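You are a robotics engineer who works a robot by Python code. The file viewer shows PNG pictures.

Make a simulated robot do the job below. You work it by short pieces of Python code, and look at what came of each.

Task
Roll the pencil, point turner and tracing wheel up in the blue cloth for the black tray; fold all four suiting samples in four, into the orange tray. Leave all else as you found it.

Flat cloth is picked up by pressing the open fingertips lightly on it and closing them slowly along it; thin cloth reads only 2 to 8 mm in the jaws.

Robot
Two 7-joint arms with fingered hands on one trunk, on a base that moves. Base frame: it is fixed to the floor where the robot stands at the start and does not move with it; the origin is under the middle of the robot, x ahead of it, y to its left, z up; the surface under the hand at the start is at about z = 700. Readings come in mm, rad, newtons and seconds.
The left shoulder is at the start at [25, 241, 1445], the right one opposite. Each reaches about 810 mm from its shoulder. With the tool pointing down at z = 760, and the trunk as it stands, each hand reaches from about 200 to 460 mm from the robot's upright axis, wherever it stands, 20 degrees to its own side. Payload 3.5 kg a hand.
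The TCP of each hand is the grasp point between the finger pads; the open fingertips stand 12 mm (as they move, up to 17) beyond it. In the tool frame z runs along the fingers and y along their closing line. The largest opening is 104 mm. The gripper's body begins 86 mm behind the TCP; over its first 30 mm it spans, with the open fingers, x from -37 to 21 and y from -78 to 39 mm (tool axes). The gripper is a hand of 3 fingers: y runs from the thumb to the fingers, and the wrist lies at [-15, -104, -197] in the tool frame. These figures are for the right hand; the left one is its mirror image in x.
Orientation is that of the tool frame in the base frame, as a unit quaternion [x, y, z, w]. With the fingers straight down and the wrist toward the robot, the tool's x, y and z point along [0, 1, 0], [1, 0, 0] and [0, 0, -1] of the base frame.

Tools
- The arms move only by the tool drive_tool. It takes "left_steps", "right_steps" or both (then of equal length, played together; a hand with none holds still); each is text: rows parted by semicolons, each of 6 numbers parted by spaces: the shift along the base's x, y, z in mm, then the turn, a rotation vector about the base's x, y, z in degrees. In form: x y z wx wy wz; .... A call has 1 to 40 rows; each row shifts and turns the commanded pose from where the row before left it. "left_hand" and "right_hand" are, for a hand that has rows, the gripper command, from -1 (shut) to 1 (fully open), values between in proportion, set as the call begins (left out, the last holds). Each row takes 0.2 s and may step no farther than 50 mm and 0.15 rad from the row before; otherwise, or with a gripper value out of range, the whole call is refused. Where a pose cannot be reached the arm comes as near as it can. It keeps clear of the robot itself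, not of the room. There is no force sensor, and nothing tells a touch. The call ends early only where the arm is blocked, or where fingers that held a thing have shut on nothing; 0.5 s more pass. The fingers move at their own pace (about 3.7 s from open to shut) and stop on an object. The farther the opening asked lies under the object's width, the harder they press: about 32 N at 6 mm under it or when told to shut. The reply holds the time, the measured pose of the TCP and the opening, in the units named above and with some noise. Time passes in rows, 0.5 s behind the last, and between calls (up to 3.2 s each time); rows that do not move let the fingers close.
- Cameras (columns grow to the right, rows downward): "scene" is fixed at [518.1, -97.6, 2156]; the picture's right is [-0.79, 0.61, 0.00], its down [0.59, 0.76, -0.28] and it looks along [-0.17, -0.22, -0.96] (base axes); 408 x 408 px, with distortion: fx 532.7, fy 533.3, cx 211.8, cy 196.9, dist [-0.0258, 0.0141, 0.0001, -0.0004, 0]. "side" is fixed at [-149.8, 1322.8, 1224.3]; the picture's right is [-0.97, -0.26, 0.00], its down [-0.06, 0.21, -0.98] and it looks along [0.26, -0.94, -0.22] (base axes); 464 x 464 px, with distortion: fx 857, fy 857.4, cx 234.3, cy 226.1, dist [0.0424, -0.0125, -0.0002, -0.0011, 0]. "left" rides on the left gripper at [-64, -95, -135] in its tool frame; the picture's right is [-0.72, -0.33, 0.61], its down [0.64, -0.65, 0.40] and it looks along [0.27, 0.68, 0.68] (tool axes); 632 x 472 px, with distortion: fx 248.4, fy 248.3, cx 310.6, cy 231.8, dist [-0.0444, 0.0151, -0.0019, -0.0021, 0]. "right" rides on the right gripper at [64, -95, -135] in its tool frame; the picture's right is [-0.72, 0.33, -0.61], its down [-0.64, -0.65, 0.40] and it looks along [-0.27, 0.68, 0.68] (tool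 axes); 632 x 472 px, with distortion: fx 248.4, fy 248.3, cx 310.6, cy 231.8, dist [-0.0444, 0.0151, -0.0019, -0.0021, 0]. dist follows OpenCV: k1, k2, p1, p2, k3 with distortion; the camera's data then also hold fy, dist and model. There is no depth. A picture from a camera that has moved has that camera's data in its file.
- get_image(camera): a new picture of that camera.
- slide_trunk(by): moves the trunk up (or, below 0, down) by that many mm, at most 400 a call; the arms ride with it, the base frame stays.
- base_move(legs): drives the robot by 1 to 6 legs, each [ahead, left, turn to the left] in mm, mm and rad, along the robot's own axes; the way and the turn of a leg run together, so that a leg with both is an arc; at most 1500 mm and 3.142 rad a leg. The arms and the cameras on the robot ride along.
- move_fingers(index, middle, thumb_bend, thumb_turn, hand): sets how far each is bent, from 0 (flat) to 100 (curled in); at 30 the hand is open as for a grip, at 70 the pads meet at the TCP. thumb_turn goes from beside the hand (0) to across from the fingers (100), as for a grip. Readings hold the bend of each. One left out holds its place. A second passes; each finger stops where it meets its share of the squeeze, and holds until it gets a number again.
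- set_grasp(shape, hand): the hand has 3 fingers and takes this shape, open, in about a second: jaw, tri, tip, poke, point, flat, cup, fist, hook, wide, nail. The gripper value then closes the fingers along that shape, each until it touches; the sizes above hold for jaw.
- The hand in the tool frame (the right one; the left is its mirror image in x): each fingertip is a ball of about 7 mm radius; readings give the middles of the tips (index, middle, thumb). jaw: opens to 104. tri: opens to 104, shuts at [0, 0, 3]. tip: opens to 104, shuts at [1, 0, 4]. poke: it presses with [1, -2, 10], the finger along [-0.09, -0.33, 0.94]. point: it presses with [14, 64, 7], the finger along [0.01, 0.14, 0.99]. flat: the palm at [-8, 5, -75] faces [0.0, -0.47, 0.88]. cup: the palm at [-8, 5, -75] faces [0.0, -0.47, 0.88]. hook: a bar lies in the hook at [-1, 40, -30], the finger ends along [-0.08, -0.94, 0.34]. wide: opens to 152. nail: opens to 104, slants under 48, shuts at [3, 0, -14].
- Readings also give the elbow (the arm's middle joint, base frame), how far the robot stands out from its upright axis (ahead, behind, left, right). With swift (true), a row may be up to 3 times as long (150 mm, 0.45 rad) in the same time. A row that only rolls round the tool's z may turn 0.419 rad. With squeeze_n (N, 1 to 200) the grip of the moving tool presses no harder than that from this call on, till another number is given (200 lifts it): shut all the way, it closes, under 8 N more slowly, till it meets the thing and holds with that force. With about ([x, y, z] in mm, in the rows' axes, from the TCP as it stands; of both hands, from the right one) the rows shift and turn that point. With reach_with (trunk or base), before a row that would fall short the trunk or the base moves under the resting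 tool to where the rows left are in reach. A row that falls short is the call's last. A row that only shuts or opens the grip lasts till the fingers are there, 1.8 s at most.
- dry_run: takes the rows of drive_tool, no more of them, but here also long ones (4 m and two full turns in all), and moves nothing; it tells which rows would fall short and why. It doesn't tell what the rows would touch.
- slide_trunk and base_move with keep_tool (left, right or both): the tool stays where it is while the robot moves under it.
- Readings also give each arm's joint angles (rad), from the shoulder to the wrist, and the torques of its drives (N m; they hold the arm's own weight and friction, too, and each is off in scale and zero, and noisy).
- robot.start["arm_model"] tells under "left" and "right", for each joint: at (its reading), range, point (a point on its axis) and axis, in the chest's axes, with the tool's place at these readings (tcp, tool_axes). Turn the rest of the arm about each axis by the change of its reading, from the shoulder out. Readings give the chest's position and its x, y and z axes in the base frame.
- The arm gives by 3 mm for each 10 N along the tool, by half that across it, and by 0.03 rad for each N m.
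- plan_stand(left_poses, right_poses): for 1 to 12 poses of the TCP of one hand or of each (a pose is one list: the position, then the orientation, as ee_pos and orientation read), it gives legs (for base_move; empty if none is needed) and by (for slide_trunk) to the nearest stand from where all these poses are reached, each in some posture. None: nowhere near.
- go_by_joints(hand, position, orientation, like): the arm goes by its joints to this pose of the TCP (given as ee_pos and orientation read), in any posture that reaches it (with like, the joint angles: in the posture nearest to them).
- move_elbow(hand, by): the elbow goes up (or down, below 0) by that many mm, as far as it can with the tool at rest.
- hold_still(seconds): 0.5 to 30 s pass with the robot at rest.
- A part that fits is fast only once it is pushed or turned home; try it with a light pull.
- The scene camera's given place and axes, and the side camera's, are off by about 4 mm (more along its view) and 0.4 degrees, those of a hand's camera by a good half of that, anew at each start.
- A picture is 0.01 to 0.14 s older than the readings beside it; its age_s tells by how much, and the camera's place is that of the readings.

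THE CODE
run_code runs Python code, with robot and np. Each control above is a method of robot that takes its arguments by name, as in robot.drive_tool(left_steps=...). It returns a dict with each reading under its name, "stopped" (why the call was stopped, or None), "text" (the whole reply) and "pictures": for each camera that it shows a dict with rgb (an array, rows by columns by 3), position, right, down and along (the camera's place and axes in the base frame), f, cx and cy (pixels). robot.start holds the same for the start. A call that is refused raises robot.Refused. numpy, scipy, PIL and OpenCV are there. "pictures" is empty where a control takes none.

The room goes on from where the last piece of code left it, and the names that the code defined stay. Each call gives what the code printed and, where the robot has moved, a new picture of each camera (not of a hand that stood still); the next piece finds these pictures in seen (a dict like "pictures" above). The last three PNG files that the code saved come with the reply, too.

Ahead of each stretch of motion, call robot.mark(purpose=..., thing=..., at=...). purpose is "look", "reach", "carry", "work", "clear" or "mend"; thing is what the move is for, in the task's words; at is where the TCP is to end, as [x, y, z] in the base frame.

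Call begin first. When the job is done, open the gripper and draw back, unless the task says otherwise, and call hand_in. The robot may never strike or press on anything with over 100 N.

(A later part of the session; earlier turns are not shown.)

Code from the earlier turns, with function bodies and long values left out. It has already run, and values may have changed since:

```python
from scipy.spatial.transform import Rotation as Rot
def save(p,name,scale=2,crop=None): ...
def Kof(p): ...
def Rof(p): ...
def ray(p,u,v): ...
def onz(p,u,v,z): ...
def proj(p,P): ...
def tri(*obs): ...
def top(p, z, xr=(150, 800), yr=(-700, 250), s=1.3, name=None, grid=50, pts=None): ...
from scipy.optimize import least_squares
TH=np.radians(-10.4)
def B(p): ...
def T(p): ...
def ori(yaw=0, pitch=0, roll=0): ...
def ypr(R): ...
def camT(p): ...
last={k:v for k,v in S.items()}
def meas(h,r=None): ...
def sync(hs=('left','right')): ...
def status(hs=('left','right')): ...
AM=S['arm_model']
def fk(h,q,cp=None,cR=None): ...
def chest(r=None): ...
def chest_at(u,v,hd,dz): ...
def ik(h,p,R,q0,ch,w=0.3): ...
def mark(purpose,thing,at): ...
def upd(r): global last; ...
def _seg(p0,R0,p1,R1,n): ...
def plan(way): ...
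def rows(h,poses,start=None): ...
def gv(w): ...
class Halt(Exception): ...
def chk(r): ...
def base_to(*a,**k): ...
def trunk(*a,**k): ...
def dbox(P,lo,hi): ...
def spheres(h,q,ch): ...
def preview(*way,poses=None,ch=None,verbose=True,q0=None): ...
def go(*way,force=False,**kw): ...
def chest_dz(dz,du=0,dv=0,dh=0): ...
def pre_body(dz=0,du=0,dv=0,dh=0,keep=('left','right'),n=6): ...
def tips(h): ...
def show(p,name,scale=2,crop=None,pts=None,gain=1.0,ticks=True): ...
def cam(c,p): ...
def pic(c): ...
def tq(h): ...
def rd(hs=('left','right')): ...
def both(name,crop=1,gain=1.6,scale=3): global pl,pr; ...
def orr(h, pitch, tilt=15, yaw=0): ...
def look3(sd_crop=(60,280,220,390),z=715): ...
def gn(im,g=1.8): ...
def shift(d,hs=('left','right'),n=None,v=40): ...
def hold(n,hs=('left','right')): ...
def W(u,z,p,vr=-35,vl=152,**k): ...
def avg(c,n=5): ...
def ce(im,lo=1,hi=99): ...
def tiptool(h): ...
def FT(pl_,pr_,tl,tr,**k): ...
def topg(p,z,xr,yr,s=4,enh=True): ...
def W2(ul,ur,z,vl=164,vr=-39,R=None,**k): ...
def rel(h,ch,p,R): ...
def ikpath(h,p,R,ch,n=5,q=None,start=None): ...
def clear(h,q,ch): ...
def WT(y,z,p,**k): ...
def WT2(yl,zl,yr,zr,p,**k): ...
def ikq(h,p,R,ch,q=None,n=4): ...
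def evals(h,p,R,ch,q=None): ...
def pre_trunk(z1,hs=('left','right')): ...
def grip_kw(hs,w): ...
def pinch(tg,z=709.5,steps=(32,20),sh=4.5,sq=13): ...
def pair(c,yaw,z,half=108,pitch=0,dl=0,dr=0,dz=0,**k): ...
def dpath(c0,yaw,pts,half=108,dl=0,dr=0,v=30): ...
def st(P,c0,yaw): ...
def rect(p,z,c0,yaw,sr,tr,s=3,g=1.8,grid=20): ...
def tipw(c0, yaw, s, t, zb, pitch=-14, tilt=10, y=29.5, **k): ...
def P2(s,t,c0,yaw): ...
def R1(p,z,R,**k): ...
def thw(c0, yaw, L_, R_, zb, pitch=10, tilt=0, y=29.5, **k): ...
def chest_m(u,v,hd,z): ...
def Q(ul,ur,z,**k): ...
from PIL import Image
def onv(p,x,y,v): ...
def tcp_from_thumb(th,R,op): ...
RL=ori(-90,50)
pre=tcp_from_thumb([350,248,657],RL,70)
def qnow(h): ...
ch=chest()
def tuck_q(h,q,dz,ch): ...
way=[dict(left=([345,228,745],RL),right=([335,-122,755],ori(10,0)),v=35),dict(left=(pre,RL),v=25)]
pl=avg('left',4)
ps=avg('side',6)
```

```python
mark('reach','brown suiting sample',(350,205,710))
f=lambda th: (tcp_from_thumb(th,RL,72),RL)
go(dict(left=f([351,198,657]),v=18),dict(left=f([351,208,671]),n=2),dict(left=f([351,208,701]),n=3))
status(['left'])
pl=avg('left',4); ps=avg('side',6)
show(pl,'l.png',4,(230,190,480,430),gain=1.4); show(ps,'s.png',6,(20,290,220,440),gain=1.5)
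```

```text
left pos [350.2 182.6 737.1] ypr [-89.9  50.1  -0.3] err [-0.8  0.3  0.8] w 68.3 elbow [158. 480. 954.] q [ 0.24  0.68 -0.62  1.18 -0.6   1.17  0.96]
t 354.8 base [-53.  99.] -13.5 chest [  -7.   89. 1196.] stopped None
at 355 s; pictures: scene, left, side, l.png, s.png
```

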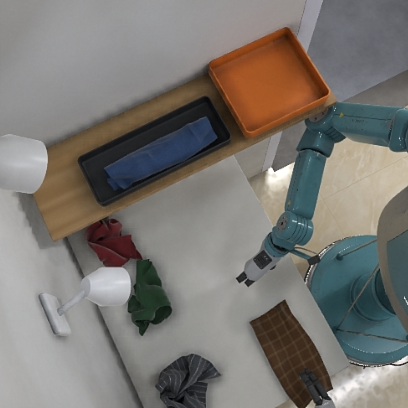

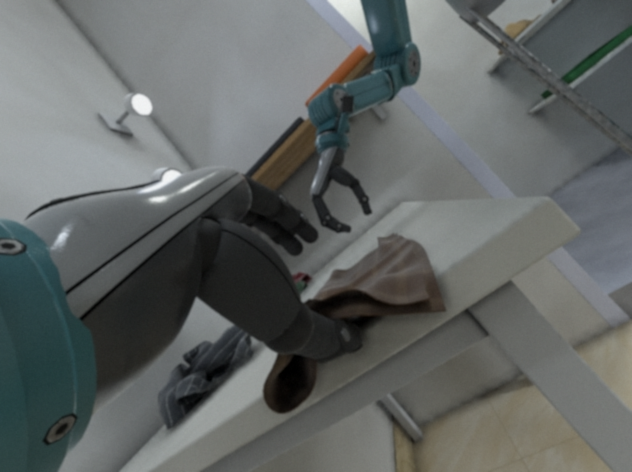

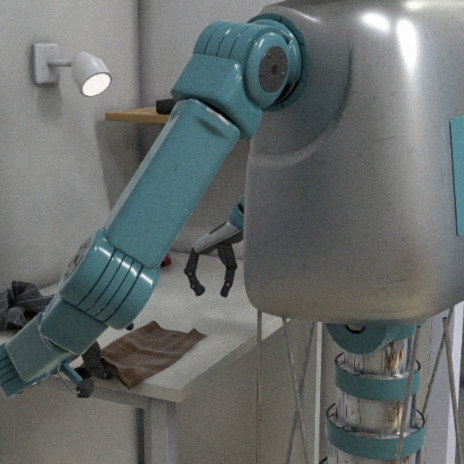

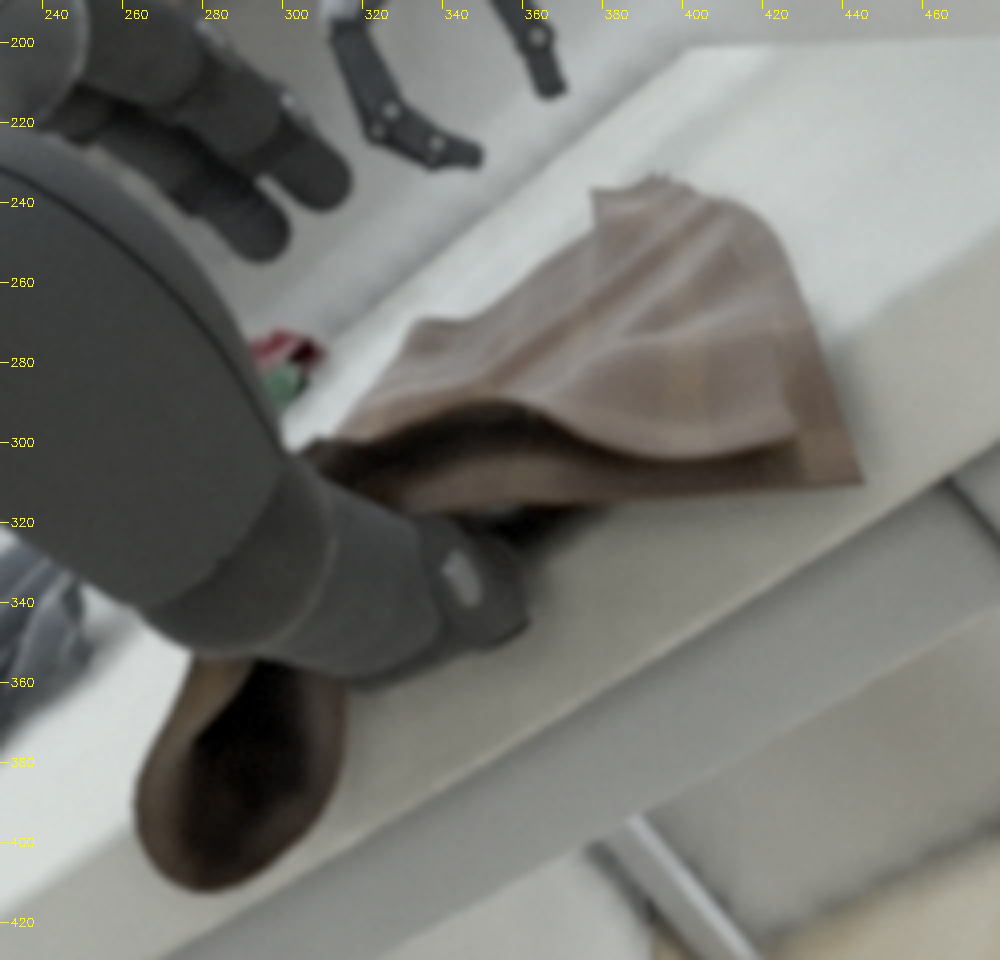

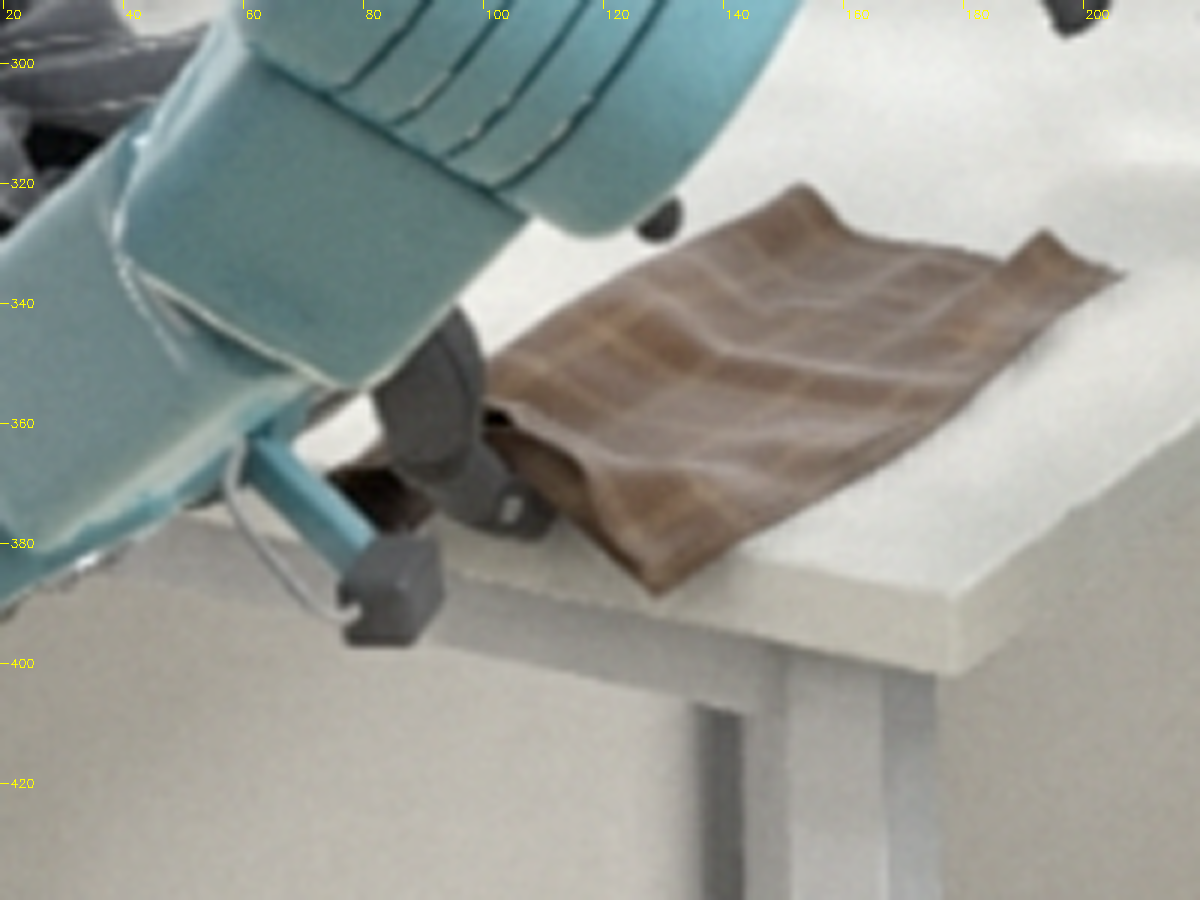

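```python
go(dict(left=([351,204,712],RL),n=12),dict(left=([351,204,712],RL),n=2),L=0,squeeze_n=13)
status(['left']); print(np.round(tips('left'),1))
pl=avg('left',4); ps=avg('side',6)
show(pl,'l.png',4,(230,170,480,410),gain=1.4); show(ps,'s.png',6,(20,290,220,440),gain=1.5)
```

```text
left pos [349.4 204.9 712.3] ypr [-89.9  50.2  -0.3] err [-1.6  0.9  0.3] w 0.0 elbow [164. 468. 948.] q [ 0.28  0.64 -0.63  1.   -0.6   1.29  0.88]
t 358.8 base [-53.  99.] -13.5 chest [  -7.   89. 1196.] stopped None
[[346.6 199.9 711.9]
 [359.9 201.7 709.6]
 [349.3 207.4 702.9]]
at 359 s; pictures: scene, left, side, l.png, s.png
```

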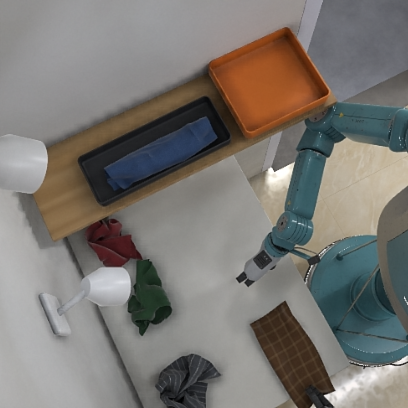

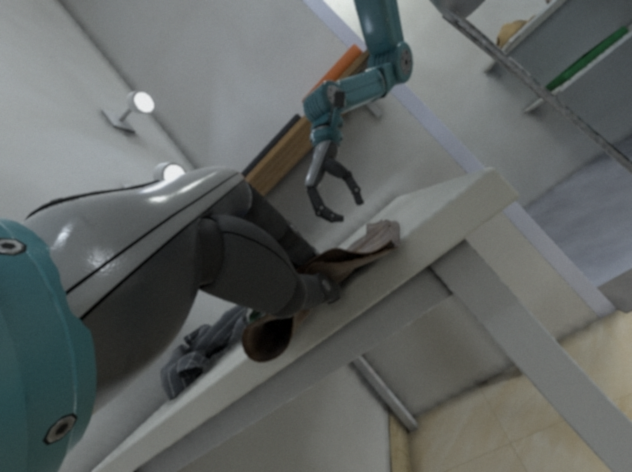

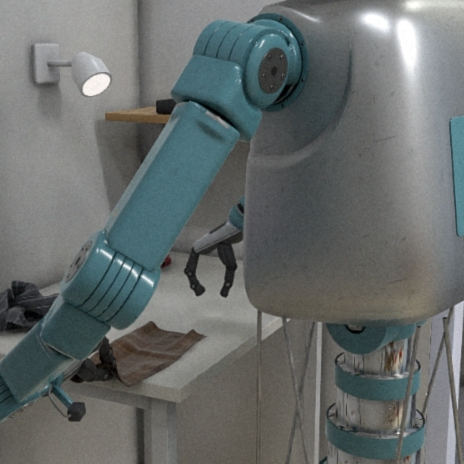

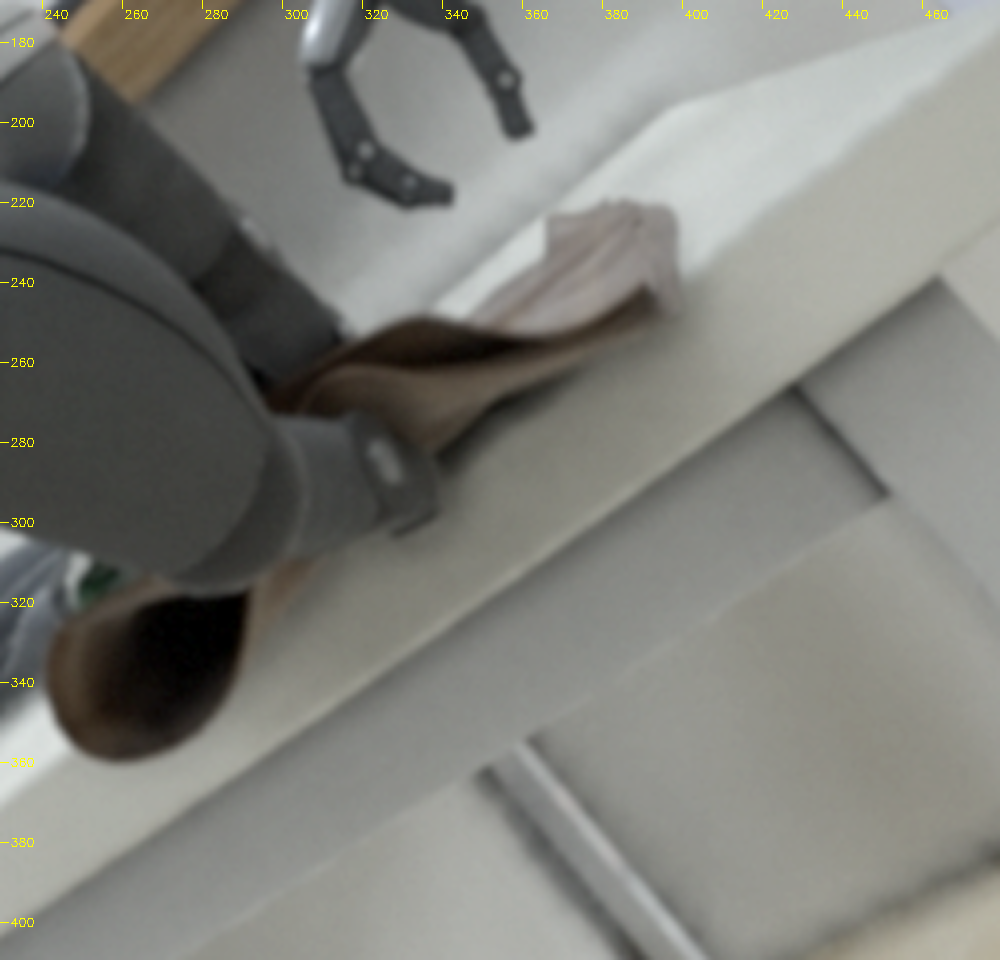

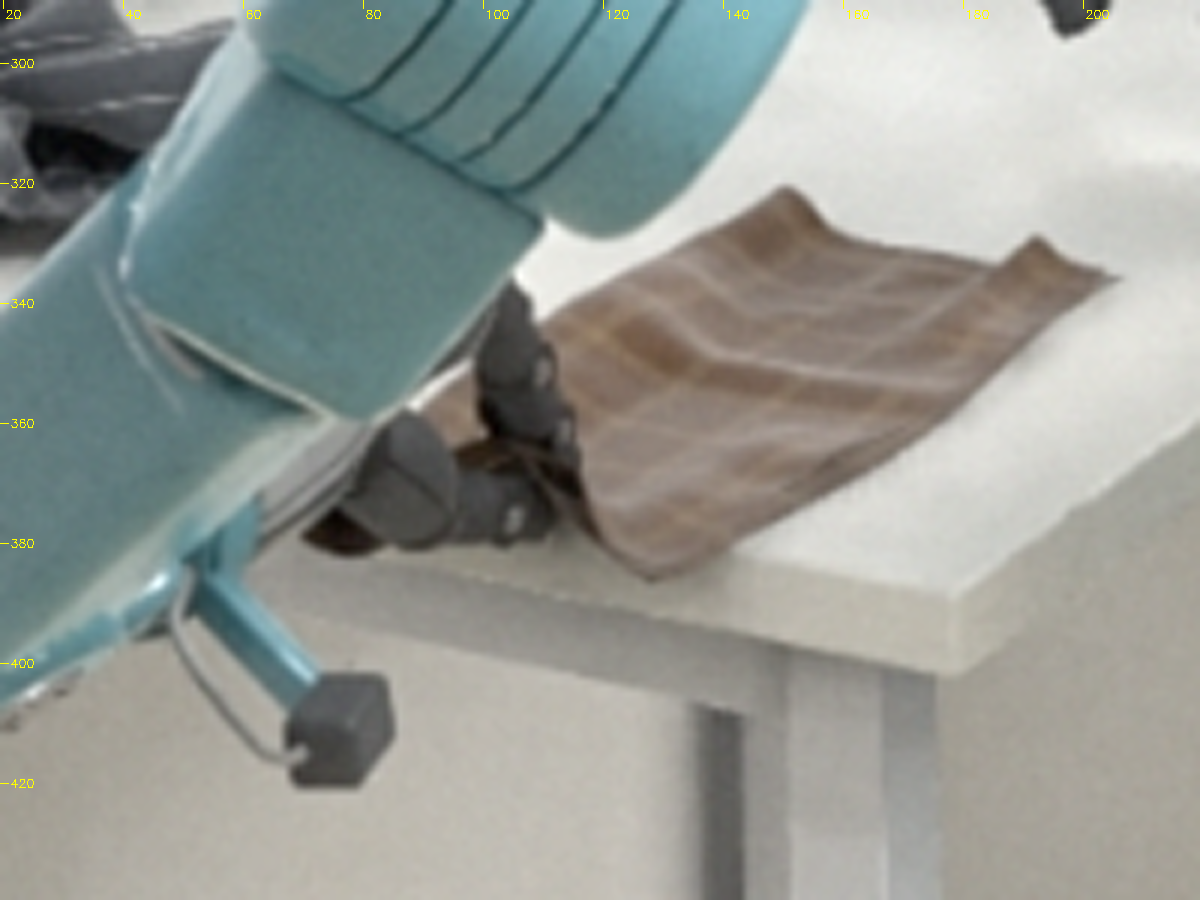

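```python
fl=[(190,745,40),(160,780,25),(120,795,10),(80,785,-5),(45,762,-18),(22,738,-28)]
way=[dict(left=([351,v,z],ori(-90,p)),v=22) for v,z,p in fl]
way[0]['right']=([310,-124,760],ori(10,0)); way[1]['right']=([285,-124,765],ori(10,0)); way[2]['right']=([262,-124,770],ori(10,0))
res=preview(*way)
for p in (-25,-35,-45):
    for v in (10,-20): print(p,v,evals('left',[351,v,724],ori(-90,p),chest(),res['left']['q'] if isinstance(res['left'],dict) else None))
```

```text
left 15 rows; clearance (80, 'table', 14, 14) ik err 0.0 end elbow [281. 288. 980.] q [ 0.89  0.15 -1.22  1.4  -2.35  1.43  2.9 ] ext 481
right 15 rows; clearance (-11, 'shelf', 4, 0) ik err 0.0 end elbow [ -15. -373.  991.] q [ 0.45  0.85 -1.1   2.24  0.16 -1.12  0.88] ext 306
-25 10 l e0 ext488 m0.57@1 c(68, 'table', 14) el[293. 287. 993.]
-25 -20 l e0 ext507 m0.48@1 c(68, 'table', 14) el[ 304.  256. 1014.]
-35 10 l e0 ext513 m0.44@1 c(59, 'table', 14) el[ 296.  246. 1008.]
-35 -20 l e0 ext534 m0.33@1 c(59, 'table', 14) el[ 296.  211. 1026.]
-45 10 l e0 ext543 m0.28@1 c(48, 'table', 14) el[ 288.  199. 1024.]
-45 -20 l e0 ext564 m0.13@1 c(48, 'table', 14) el[ 273.  158. 1040.]
at 359 s; pictures: none, as the robot has not moved
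```

```python
mark('work','brown suiting sample (second fold)',(351,25,724))
fl=[(198,750,40),(178,786,25),(140,802,10),(100,795,-3)]
go(*[dict(left=([351,v,z],ori(-90,p)),v=22) for v,z,p in fl])
status(['left'])
pl=avg('left',4); ps=avg('side',6); pr=avg('right',4)
show(pl,'l.png',2,None,gain=1.4); show(ps,'s.png',5,(40,240,240,420),gain=1.5); show(pr,'r.png',3,(0,0,330,300),gain=1.4)
```

```text
left pos [350.  100.5 795.2] ypr [-89.8  -3.   -0.2] err [-1.   0.5  0.2] w 0.0 elbow [ 277.  458. 1023.] q [ 0.88  0.74 -1.23  1.94 -2.04  0.97  2.85]
t 361.5 base [-53.  99.] -13.5 chest [  -7.   89. 1195.] stopped None
at 362 s; pictures: scene, left, side, l.png, s.png, r.png
```

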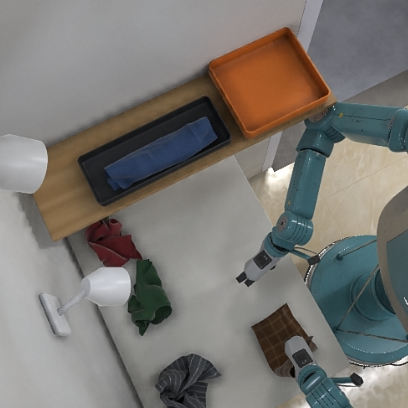

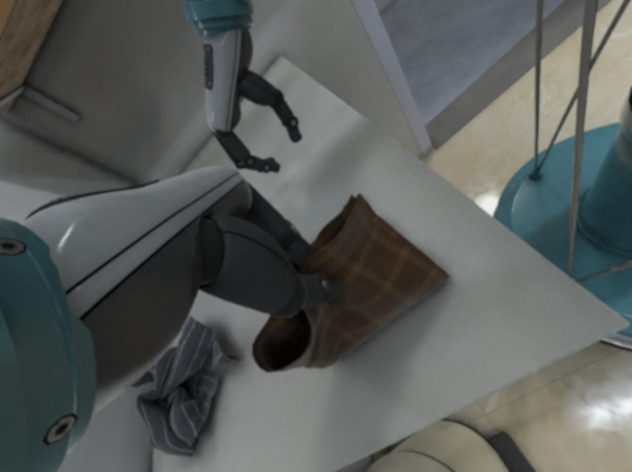

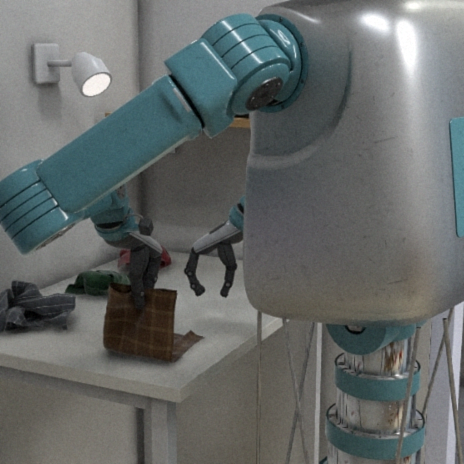

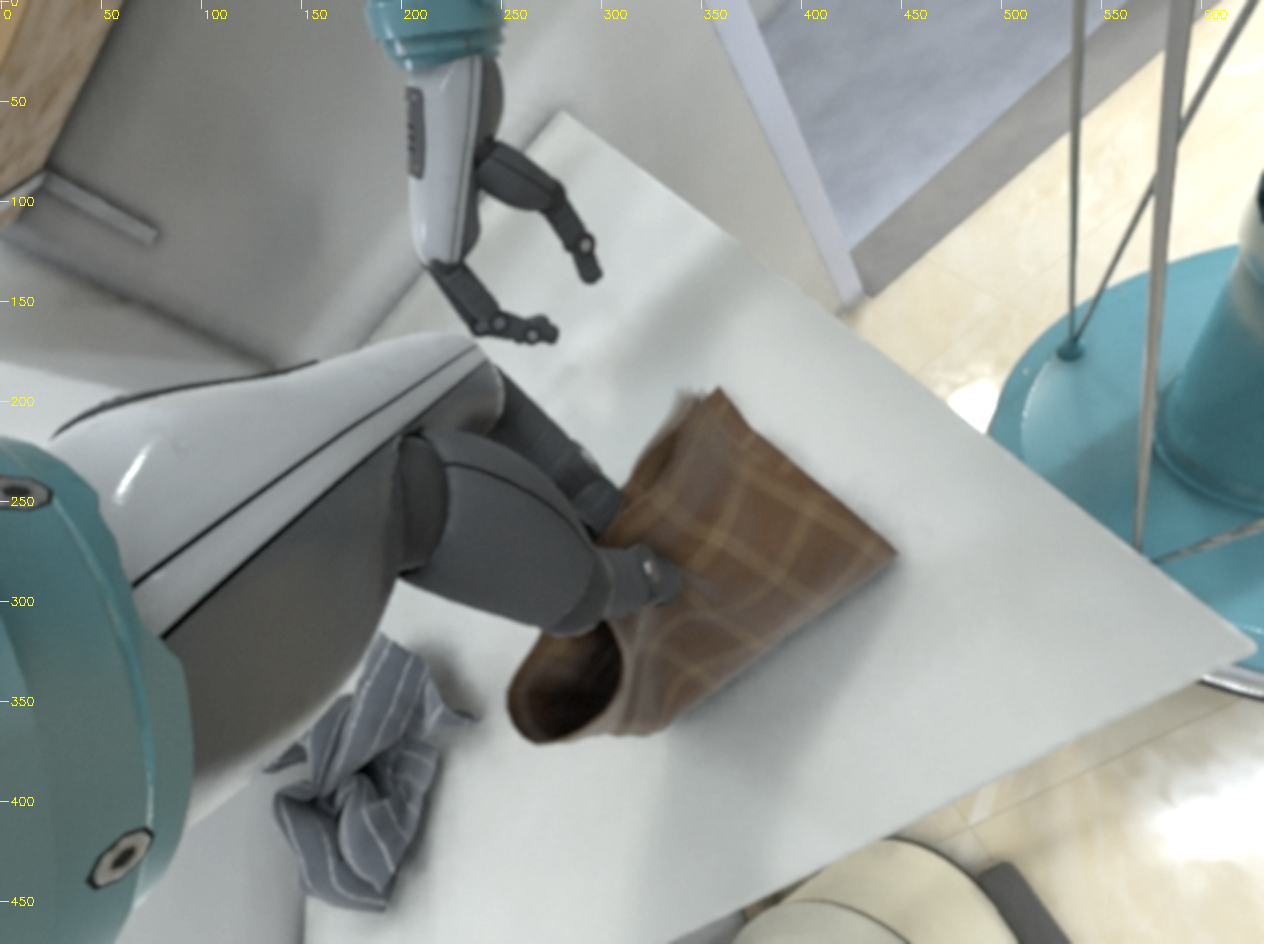

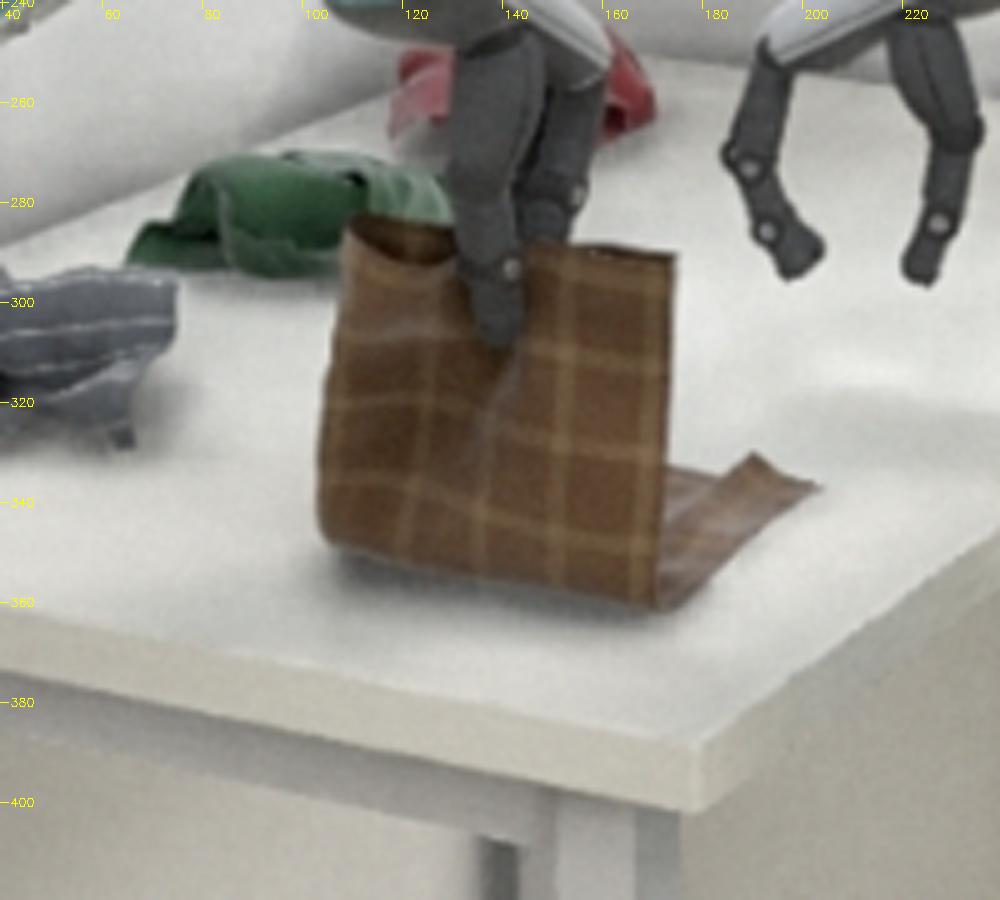

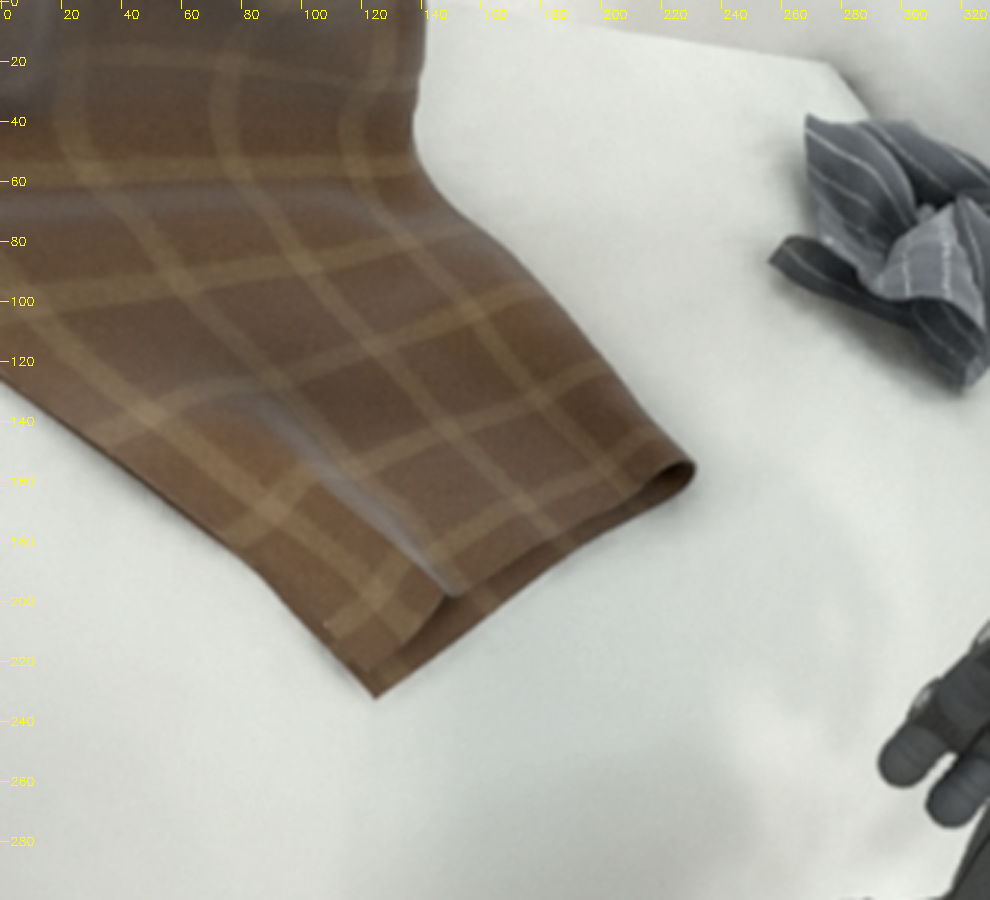

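```python
print('lying near',np.round(onz(pr,125.5,232,701.5)),'far',np.round(onz(pr,231,157,708)), 'mid',np.round(onz(pr,175,195,701.5)))
print('held near corner',tri((pl,359,193),(ps,174.5,290.5)))
print('held fold end',[np.round(onv(ps,108.5,285,v)) for v in (95,105)])
print('bend near',tri((pl,448,276),(ps,171,361)))
print(np.round(AM['left']['range'],2))
fl=[(65,775,-12),(42,752,-20),(24,727,-27)]
way=[dict(left=([355,v,z],ori(-90,p)),v=20) for v,z,p in fl]
preview(*way); go(*way,dry=True)
```

```text
lying near [296. -20. 702.] far [413.  -8. 708.] mid [343. -13. 702.]
held near corner (array([292.5,  88.1, 817.6]), [2.9, 2.9])
held fold end [array([421.,  95., 811.]), array([414., 105., 815.])]
bend near (array([282.7, 123.9, 706.9]), [0.8, 0.8])
[[-1.15  2.97]
 [-0.4   2.57]
 [-2.57  2.57]
 [ 0.03  2.51]
 [-2.86  2.86]
 [-2.01  2.01]
 [-3.    3.  ]]
left 7 rows; clearance (70, 'table', 14, 6) ik err 0.0 end elbow [300. 294. 999.] q [ 0.99  0.19 -1.39  1.38 -2.23  1.29  2.96] ext 484
7 rows every row is in reach
left fingertips at the last pose, as now bent (base frame): [[350.0, -42.0, 722.0], [362.0, -41.0, 723.0], [354.0, -30.0, 728.0]]
at 363 s; pictures: scene, side
```

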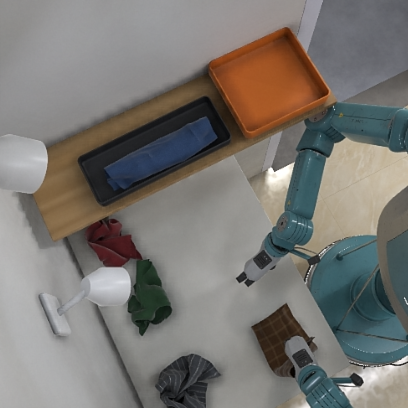

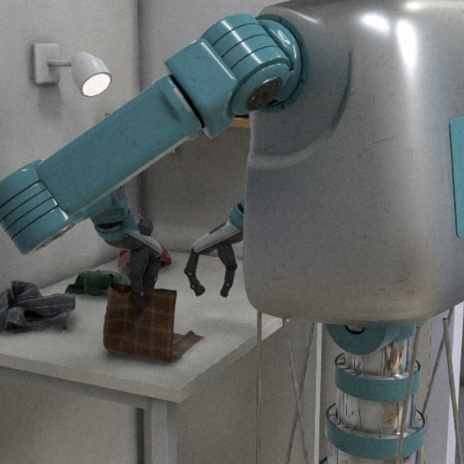

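```python
fl=[(351,70,778,-12,-89),(352,40,757,-20,-87),(353,20,738,-26,-86),(354,10,728,-28,-85)]
go(*[dict(left=([u,v,z],ori(y,p)),v=20) for u,v,z,p,y in fl])
status(['left'])
pl=avg('left',4); ps=avg('side',6); pr=avg('right',4)
show(pl,'l.png',3,(200,100,560,420),gain=1.4); show(ps,'s.png',6,(80,260,250,390),gain=1.5); show(pr,'r.png',3,(0,0,330,300),gain=1.4)
```

```text
left pos [353.2  10.6 728. ] ypr [-84.7 -28.2  -0.1] err [-0.8  0.6  0. ] w 0.0 elbow [287. 276. 987.] q [ 0.93  0.12 -1.29  1.32 -2.33  1.36  3.  ]
t 364.4 base [-53.  99.] -13.5 chest [  -7.   90. 1196.] stopped None
at 364 s; pictures: scene, left, side, l.png, s.png, r.png
```

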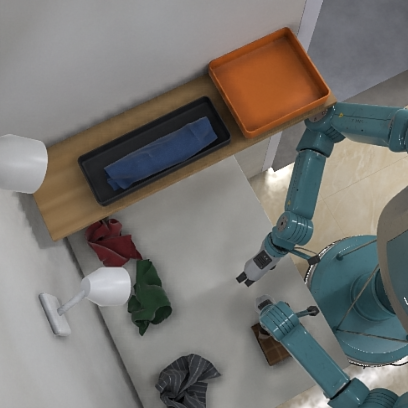

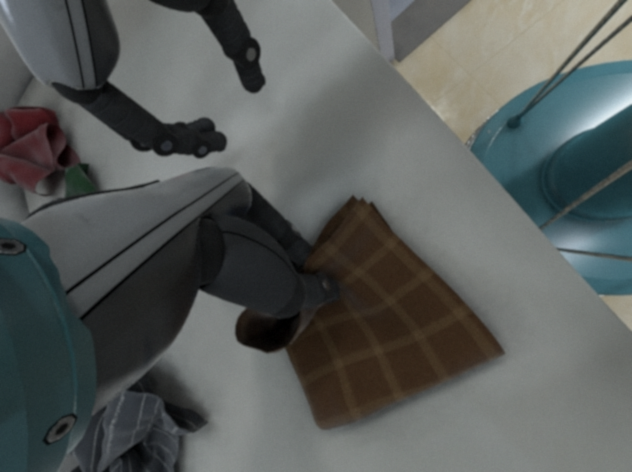

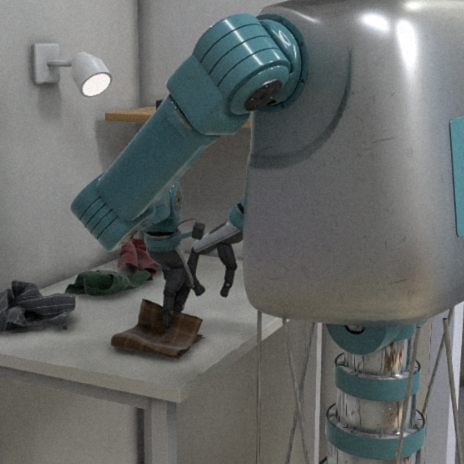

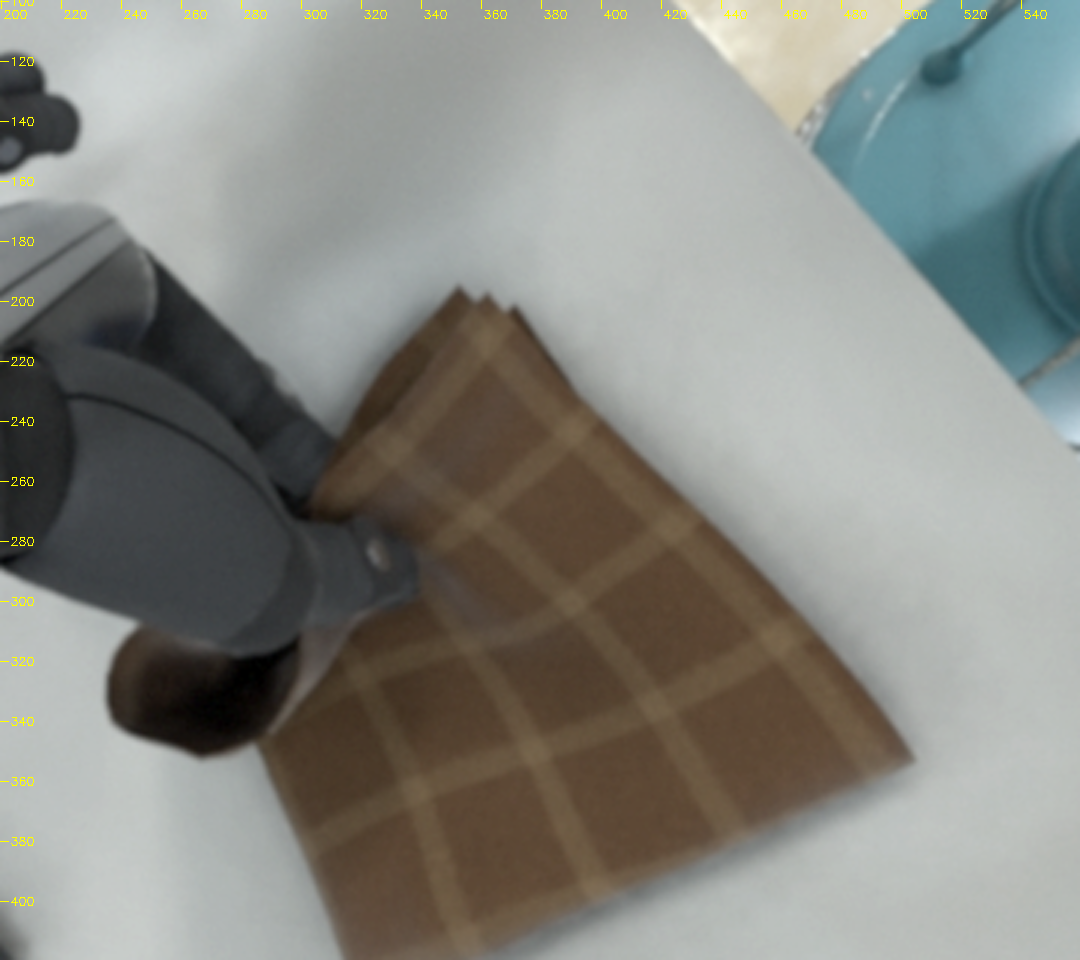

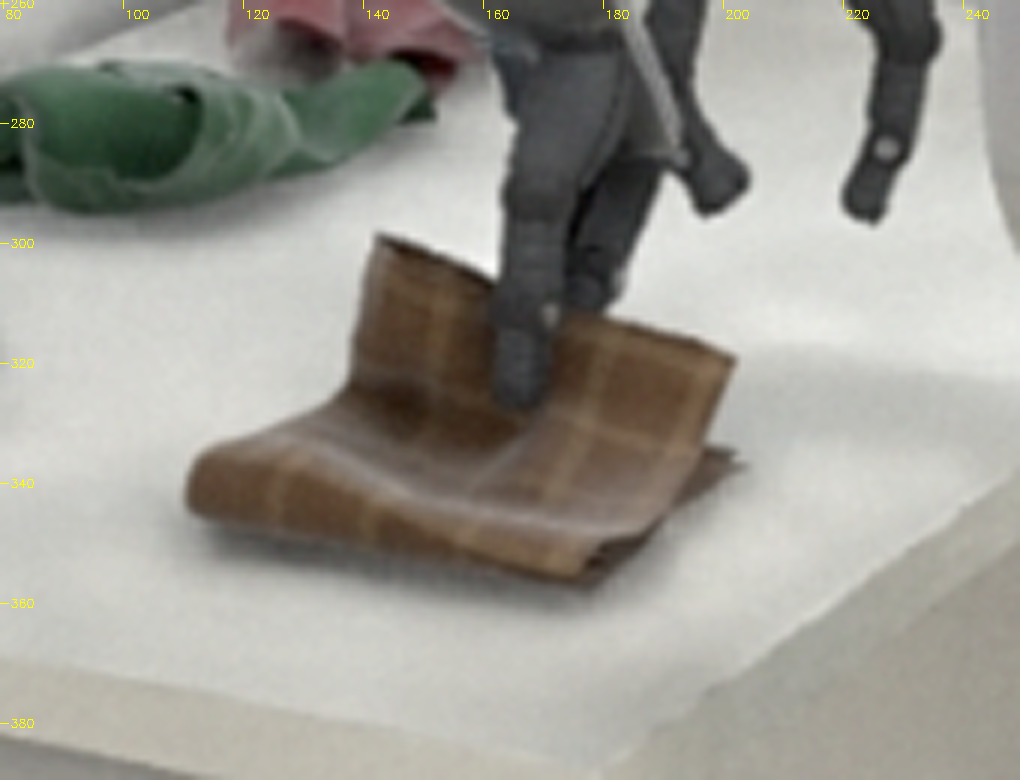

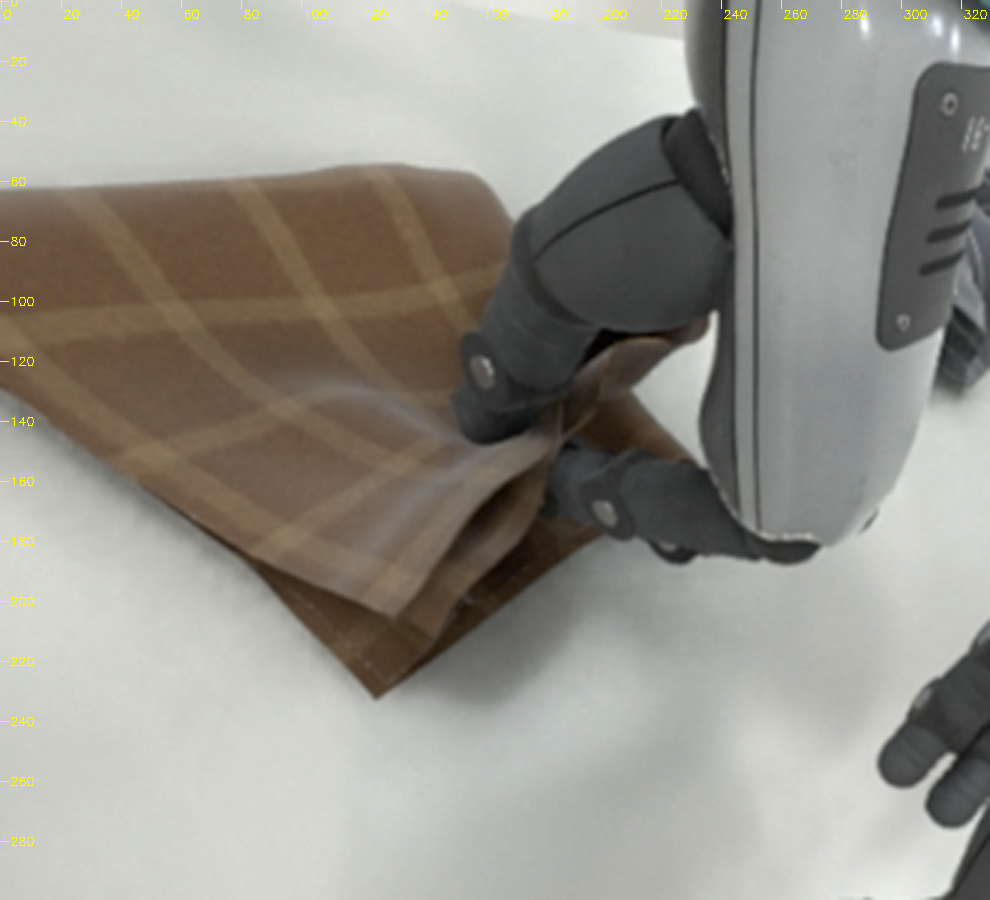

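```python
print(tri((pl,362,197.5),(ps,202,319),(pr,132,204)), tri((pl,353,195),(pr,145,212)), tri((pl,371,201.5),(pr,125.5,232)))
print(tri((pl,504,353),(ps,177,353)))
print(np.round(tips('left'),1))
```

```text
(array([298.4, -16. , 734.3]), [1.8, 1.3, 0.8]) (array([301.6, -22.7, 731.3]), [1.2, 1.2]) (array([295.7, -18.7, 700.8]), [1.0, 1.0])
(array([282.1, 106. , 714.6]), [0.2, 0.2])
[[351.    8.6 722.4]
 [363.1  12.2 723.9]
 [351.8  19.5 729.9]]
at 364 s; pictures: none, as the robot has not moved
```

```python
mark('clear','brown suiting sample',(360,30,775))
Rf=ori(-85,-28)
go(dict(left=([353,12,730],Rf),n=3),dict(left=([353,11,735],Rf),n=4),L=44)
pr=avg('right',3); show(pr,'r0.png',3,(0,0,330,300),gain=1.4)
print(np.round(tips('left'),1))
```

```text
[[348.9 -12.4 717.5]
 [365.5 -11.9 717.3]
 [349.8  40.1 747.6]]
at 366 s; pictures: scene, left, side, r0.png
```

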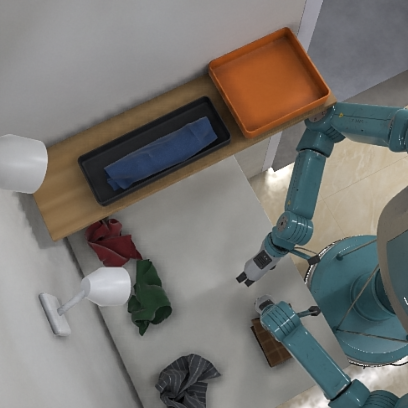

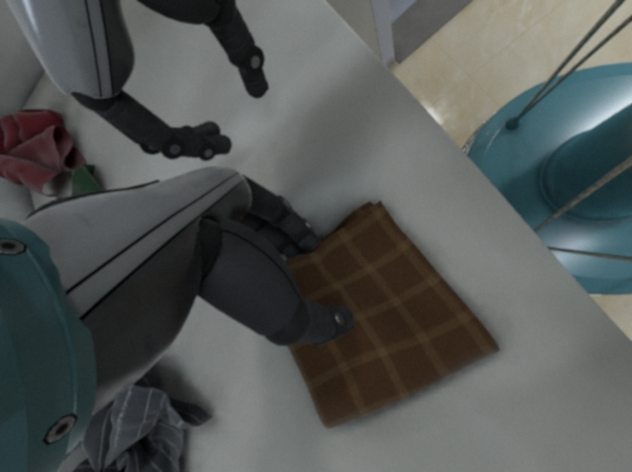

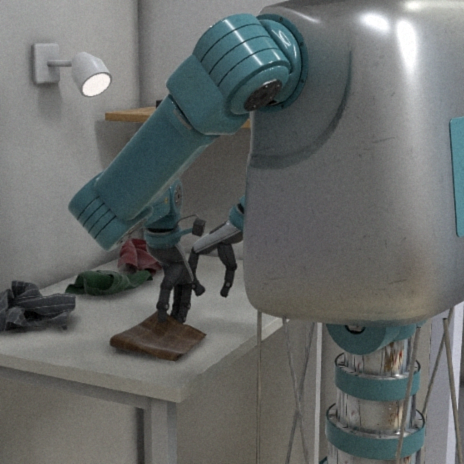

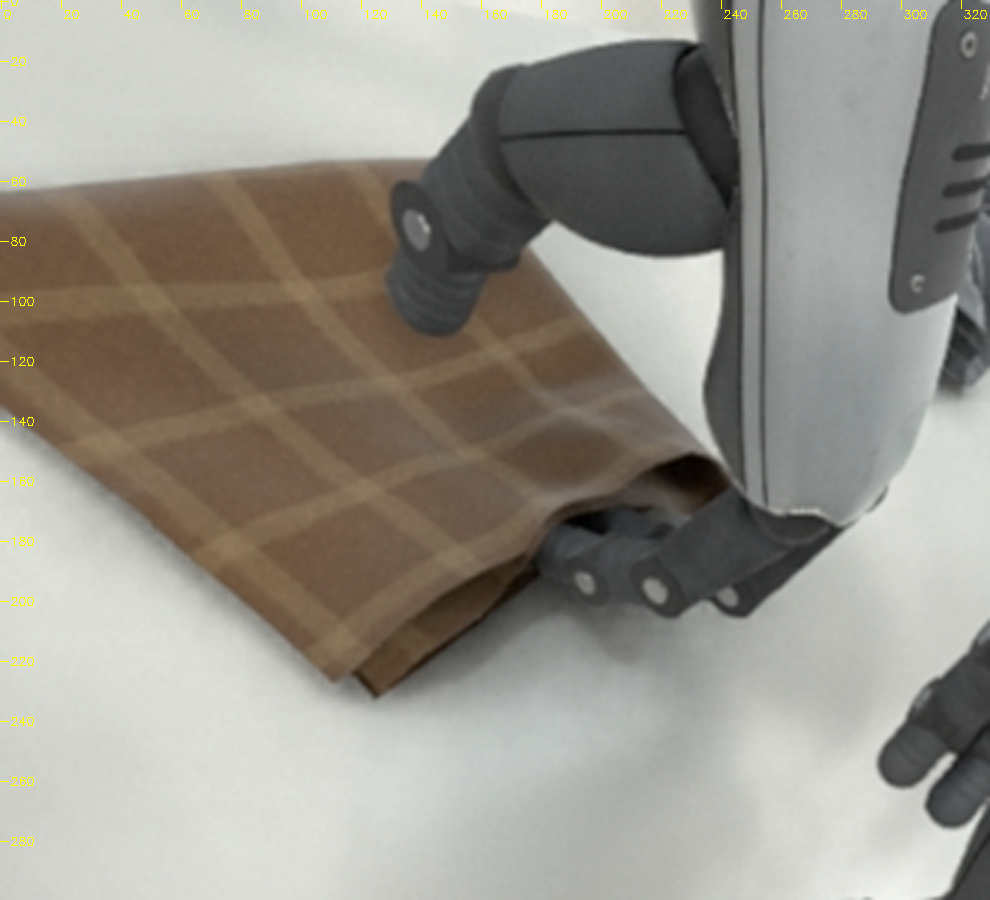

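```python
way=[dict(left=([353,-3,739],Rf),n=2),dict(left=([353,-3,765],ori(-85,-22)),n=2),dict(left=([365,90,800],ori(-65,-5)),v=40),
     dict(left=([400,215,810],ori(-25,0)),right=([350,-20,775],ori(45,0)),v=40),dict(left=([420,240,815],ori(-10,0)),right=([348,70,760],ori(85,0)),v=40)]
res=preview(*way)
```

```text
left 20 rows; clearance (79, 'table', 14, 0) ik err 34.0 end elbow [ 69. 331. 890.] q [ 0.04  0.02  0.21  2.19 -2.86  1.44  3.  ] ext 318
right 20 rows; clearance (-19, 'shelf', 5, 13) ik err 0.0 end elbow [ 183. -249. 1019.] q [ 1.08  0.24 -1.5   1.43  1.37 -0.86 -0.67] ext 476
at 366 s; pictures: none, as the robot has not moved
```

```python
way=[dict(left=([353,-3,739],Rf),n=2),dict(left=([353,-3,765],ori(-85,-22)),n=2),dict(left=([365,100,800],ori(-85,5)),v=40),
     dict(left=([390,215,810],ori(-70,25)),right=([345,10,775],ori(20,0)),v=40),dict(left=([420,250,815],ori(-25,20)),right=([348,80,760],ori(85,0)),v=40)]
res=preview(*way); go(*way,dry=True)
```

```text
left 21 rows; clearance (79, 'table', 14, 0) ik err 0.0 end elbow [  7. 380. 903.] q [-0.21  0.14  0.16  2.22 -2.69  0.93  2.85] ext 309
right 21 rows; clearance (-10, 'shelf', 5, 14) ik err 0.0 end elbow [ 209. -244. 1055.] q [ 1.25  0.2  -1.74  1.41  1.52 -0.69 -0.62] ext 479
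21 rows every row is in reach
left fingertips at the last pose, as now bent (base frame): [[478.0, 148.0, 822.0], [488.0, 162.0, 822.0], [434.0, 186.0, 802.0]]
right fingertips at the last pose, as now bent (base frame): [[358.0, 41.0, 756.0], [375.0, 36.0, 756.0], [351.0, -7.0, 757.0]]
at 366 s; pictures: scene, side
```

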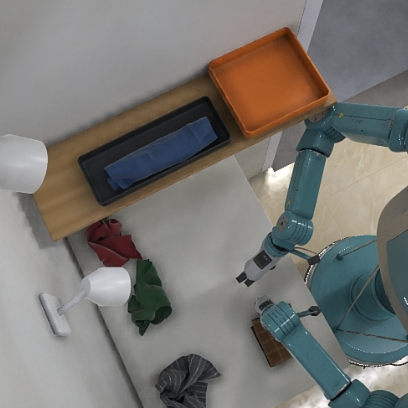

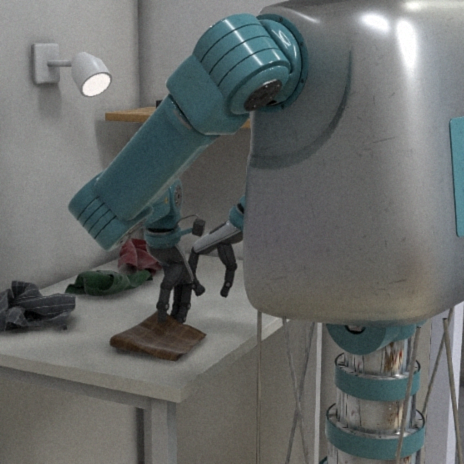

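```python
mark('clear','brown suiting sample',(400,250,820))
go(dict(left=([353,-3,739],Rf),n=2),dict(left=([353,-3,768],ori(-85,-22)),n=2),dict(left=([365,130,815],ori(-85,0)),v=45))
def goj(h,p,R,like):
    Rb=Rot.from_euler('z',TH)*R
    r=upd(robot.go_by_joints(hand=h,position=[float(x) for x in B(p)],orientation=[float(x) for x in Rb.as_quat()],like=[float(x) for x in like])); sync([h]); return r
# check conversion
p_,R_=meas('left'); print(B(p_),last['left_ee_pos'],(Rot.from_euler('z',TH)*R_).as_quat(),last['left_orientation'])
status()
pl=avg('left',4); ps=avg('side',6); pr=avg('right',4); pc=avg('scene',4)
a=rect(pl,708,(0,0),0,(260,450),(-60,150),3,1.3); b=rect(pr,708,(0,0),0,(260,450),(-60,150),3,1.3)
Image.fromarray(np.hstack([np.array(a),np.array(b)])).save('t.png'); show(ps,'s.png',6,(80,260,250,390),gain=1.5)
```

```text
[381.7  62.8 815.4] [381.7, 62.8, 815.4] [ 0.99884769 -0.04799268  0.          0.        ] [0.999, -0.048, 0.0, 0.0]
left pos [364.1 130.7 815.4] ypr [-85.1  -0.    0. ] err [-0.9  0.7  0.4] w 44.3 elbow [229. 477. 991.] q [ 0.58  0.75 -0.8   2.   -2.05  1.12  2.74]
right pos [ 335.6 -122.1  755.1] ypr [ 9.8 -0.   0. ] err [ 0.6 -0.1  0.1] w 33.5 elbow [  32. -346.  976.] q [ 0.58  0.7  -1.07  1.97  0.29 -1.07  0.76]
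t 368.1 base [-53.  99.] -13.5 chest [  -7.   89. 1196.] stopped None
at 368 s; pictures: scene, left, side, t.png, s.png
```

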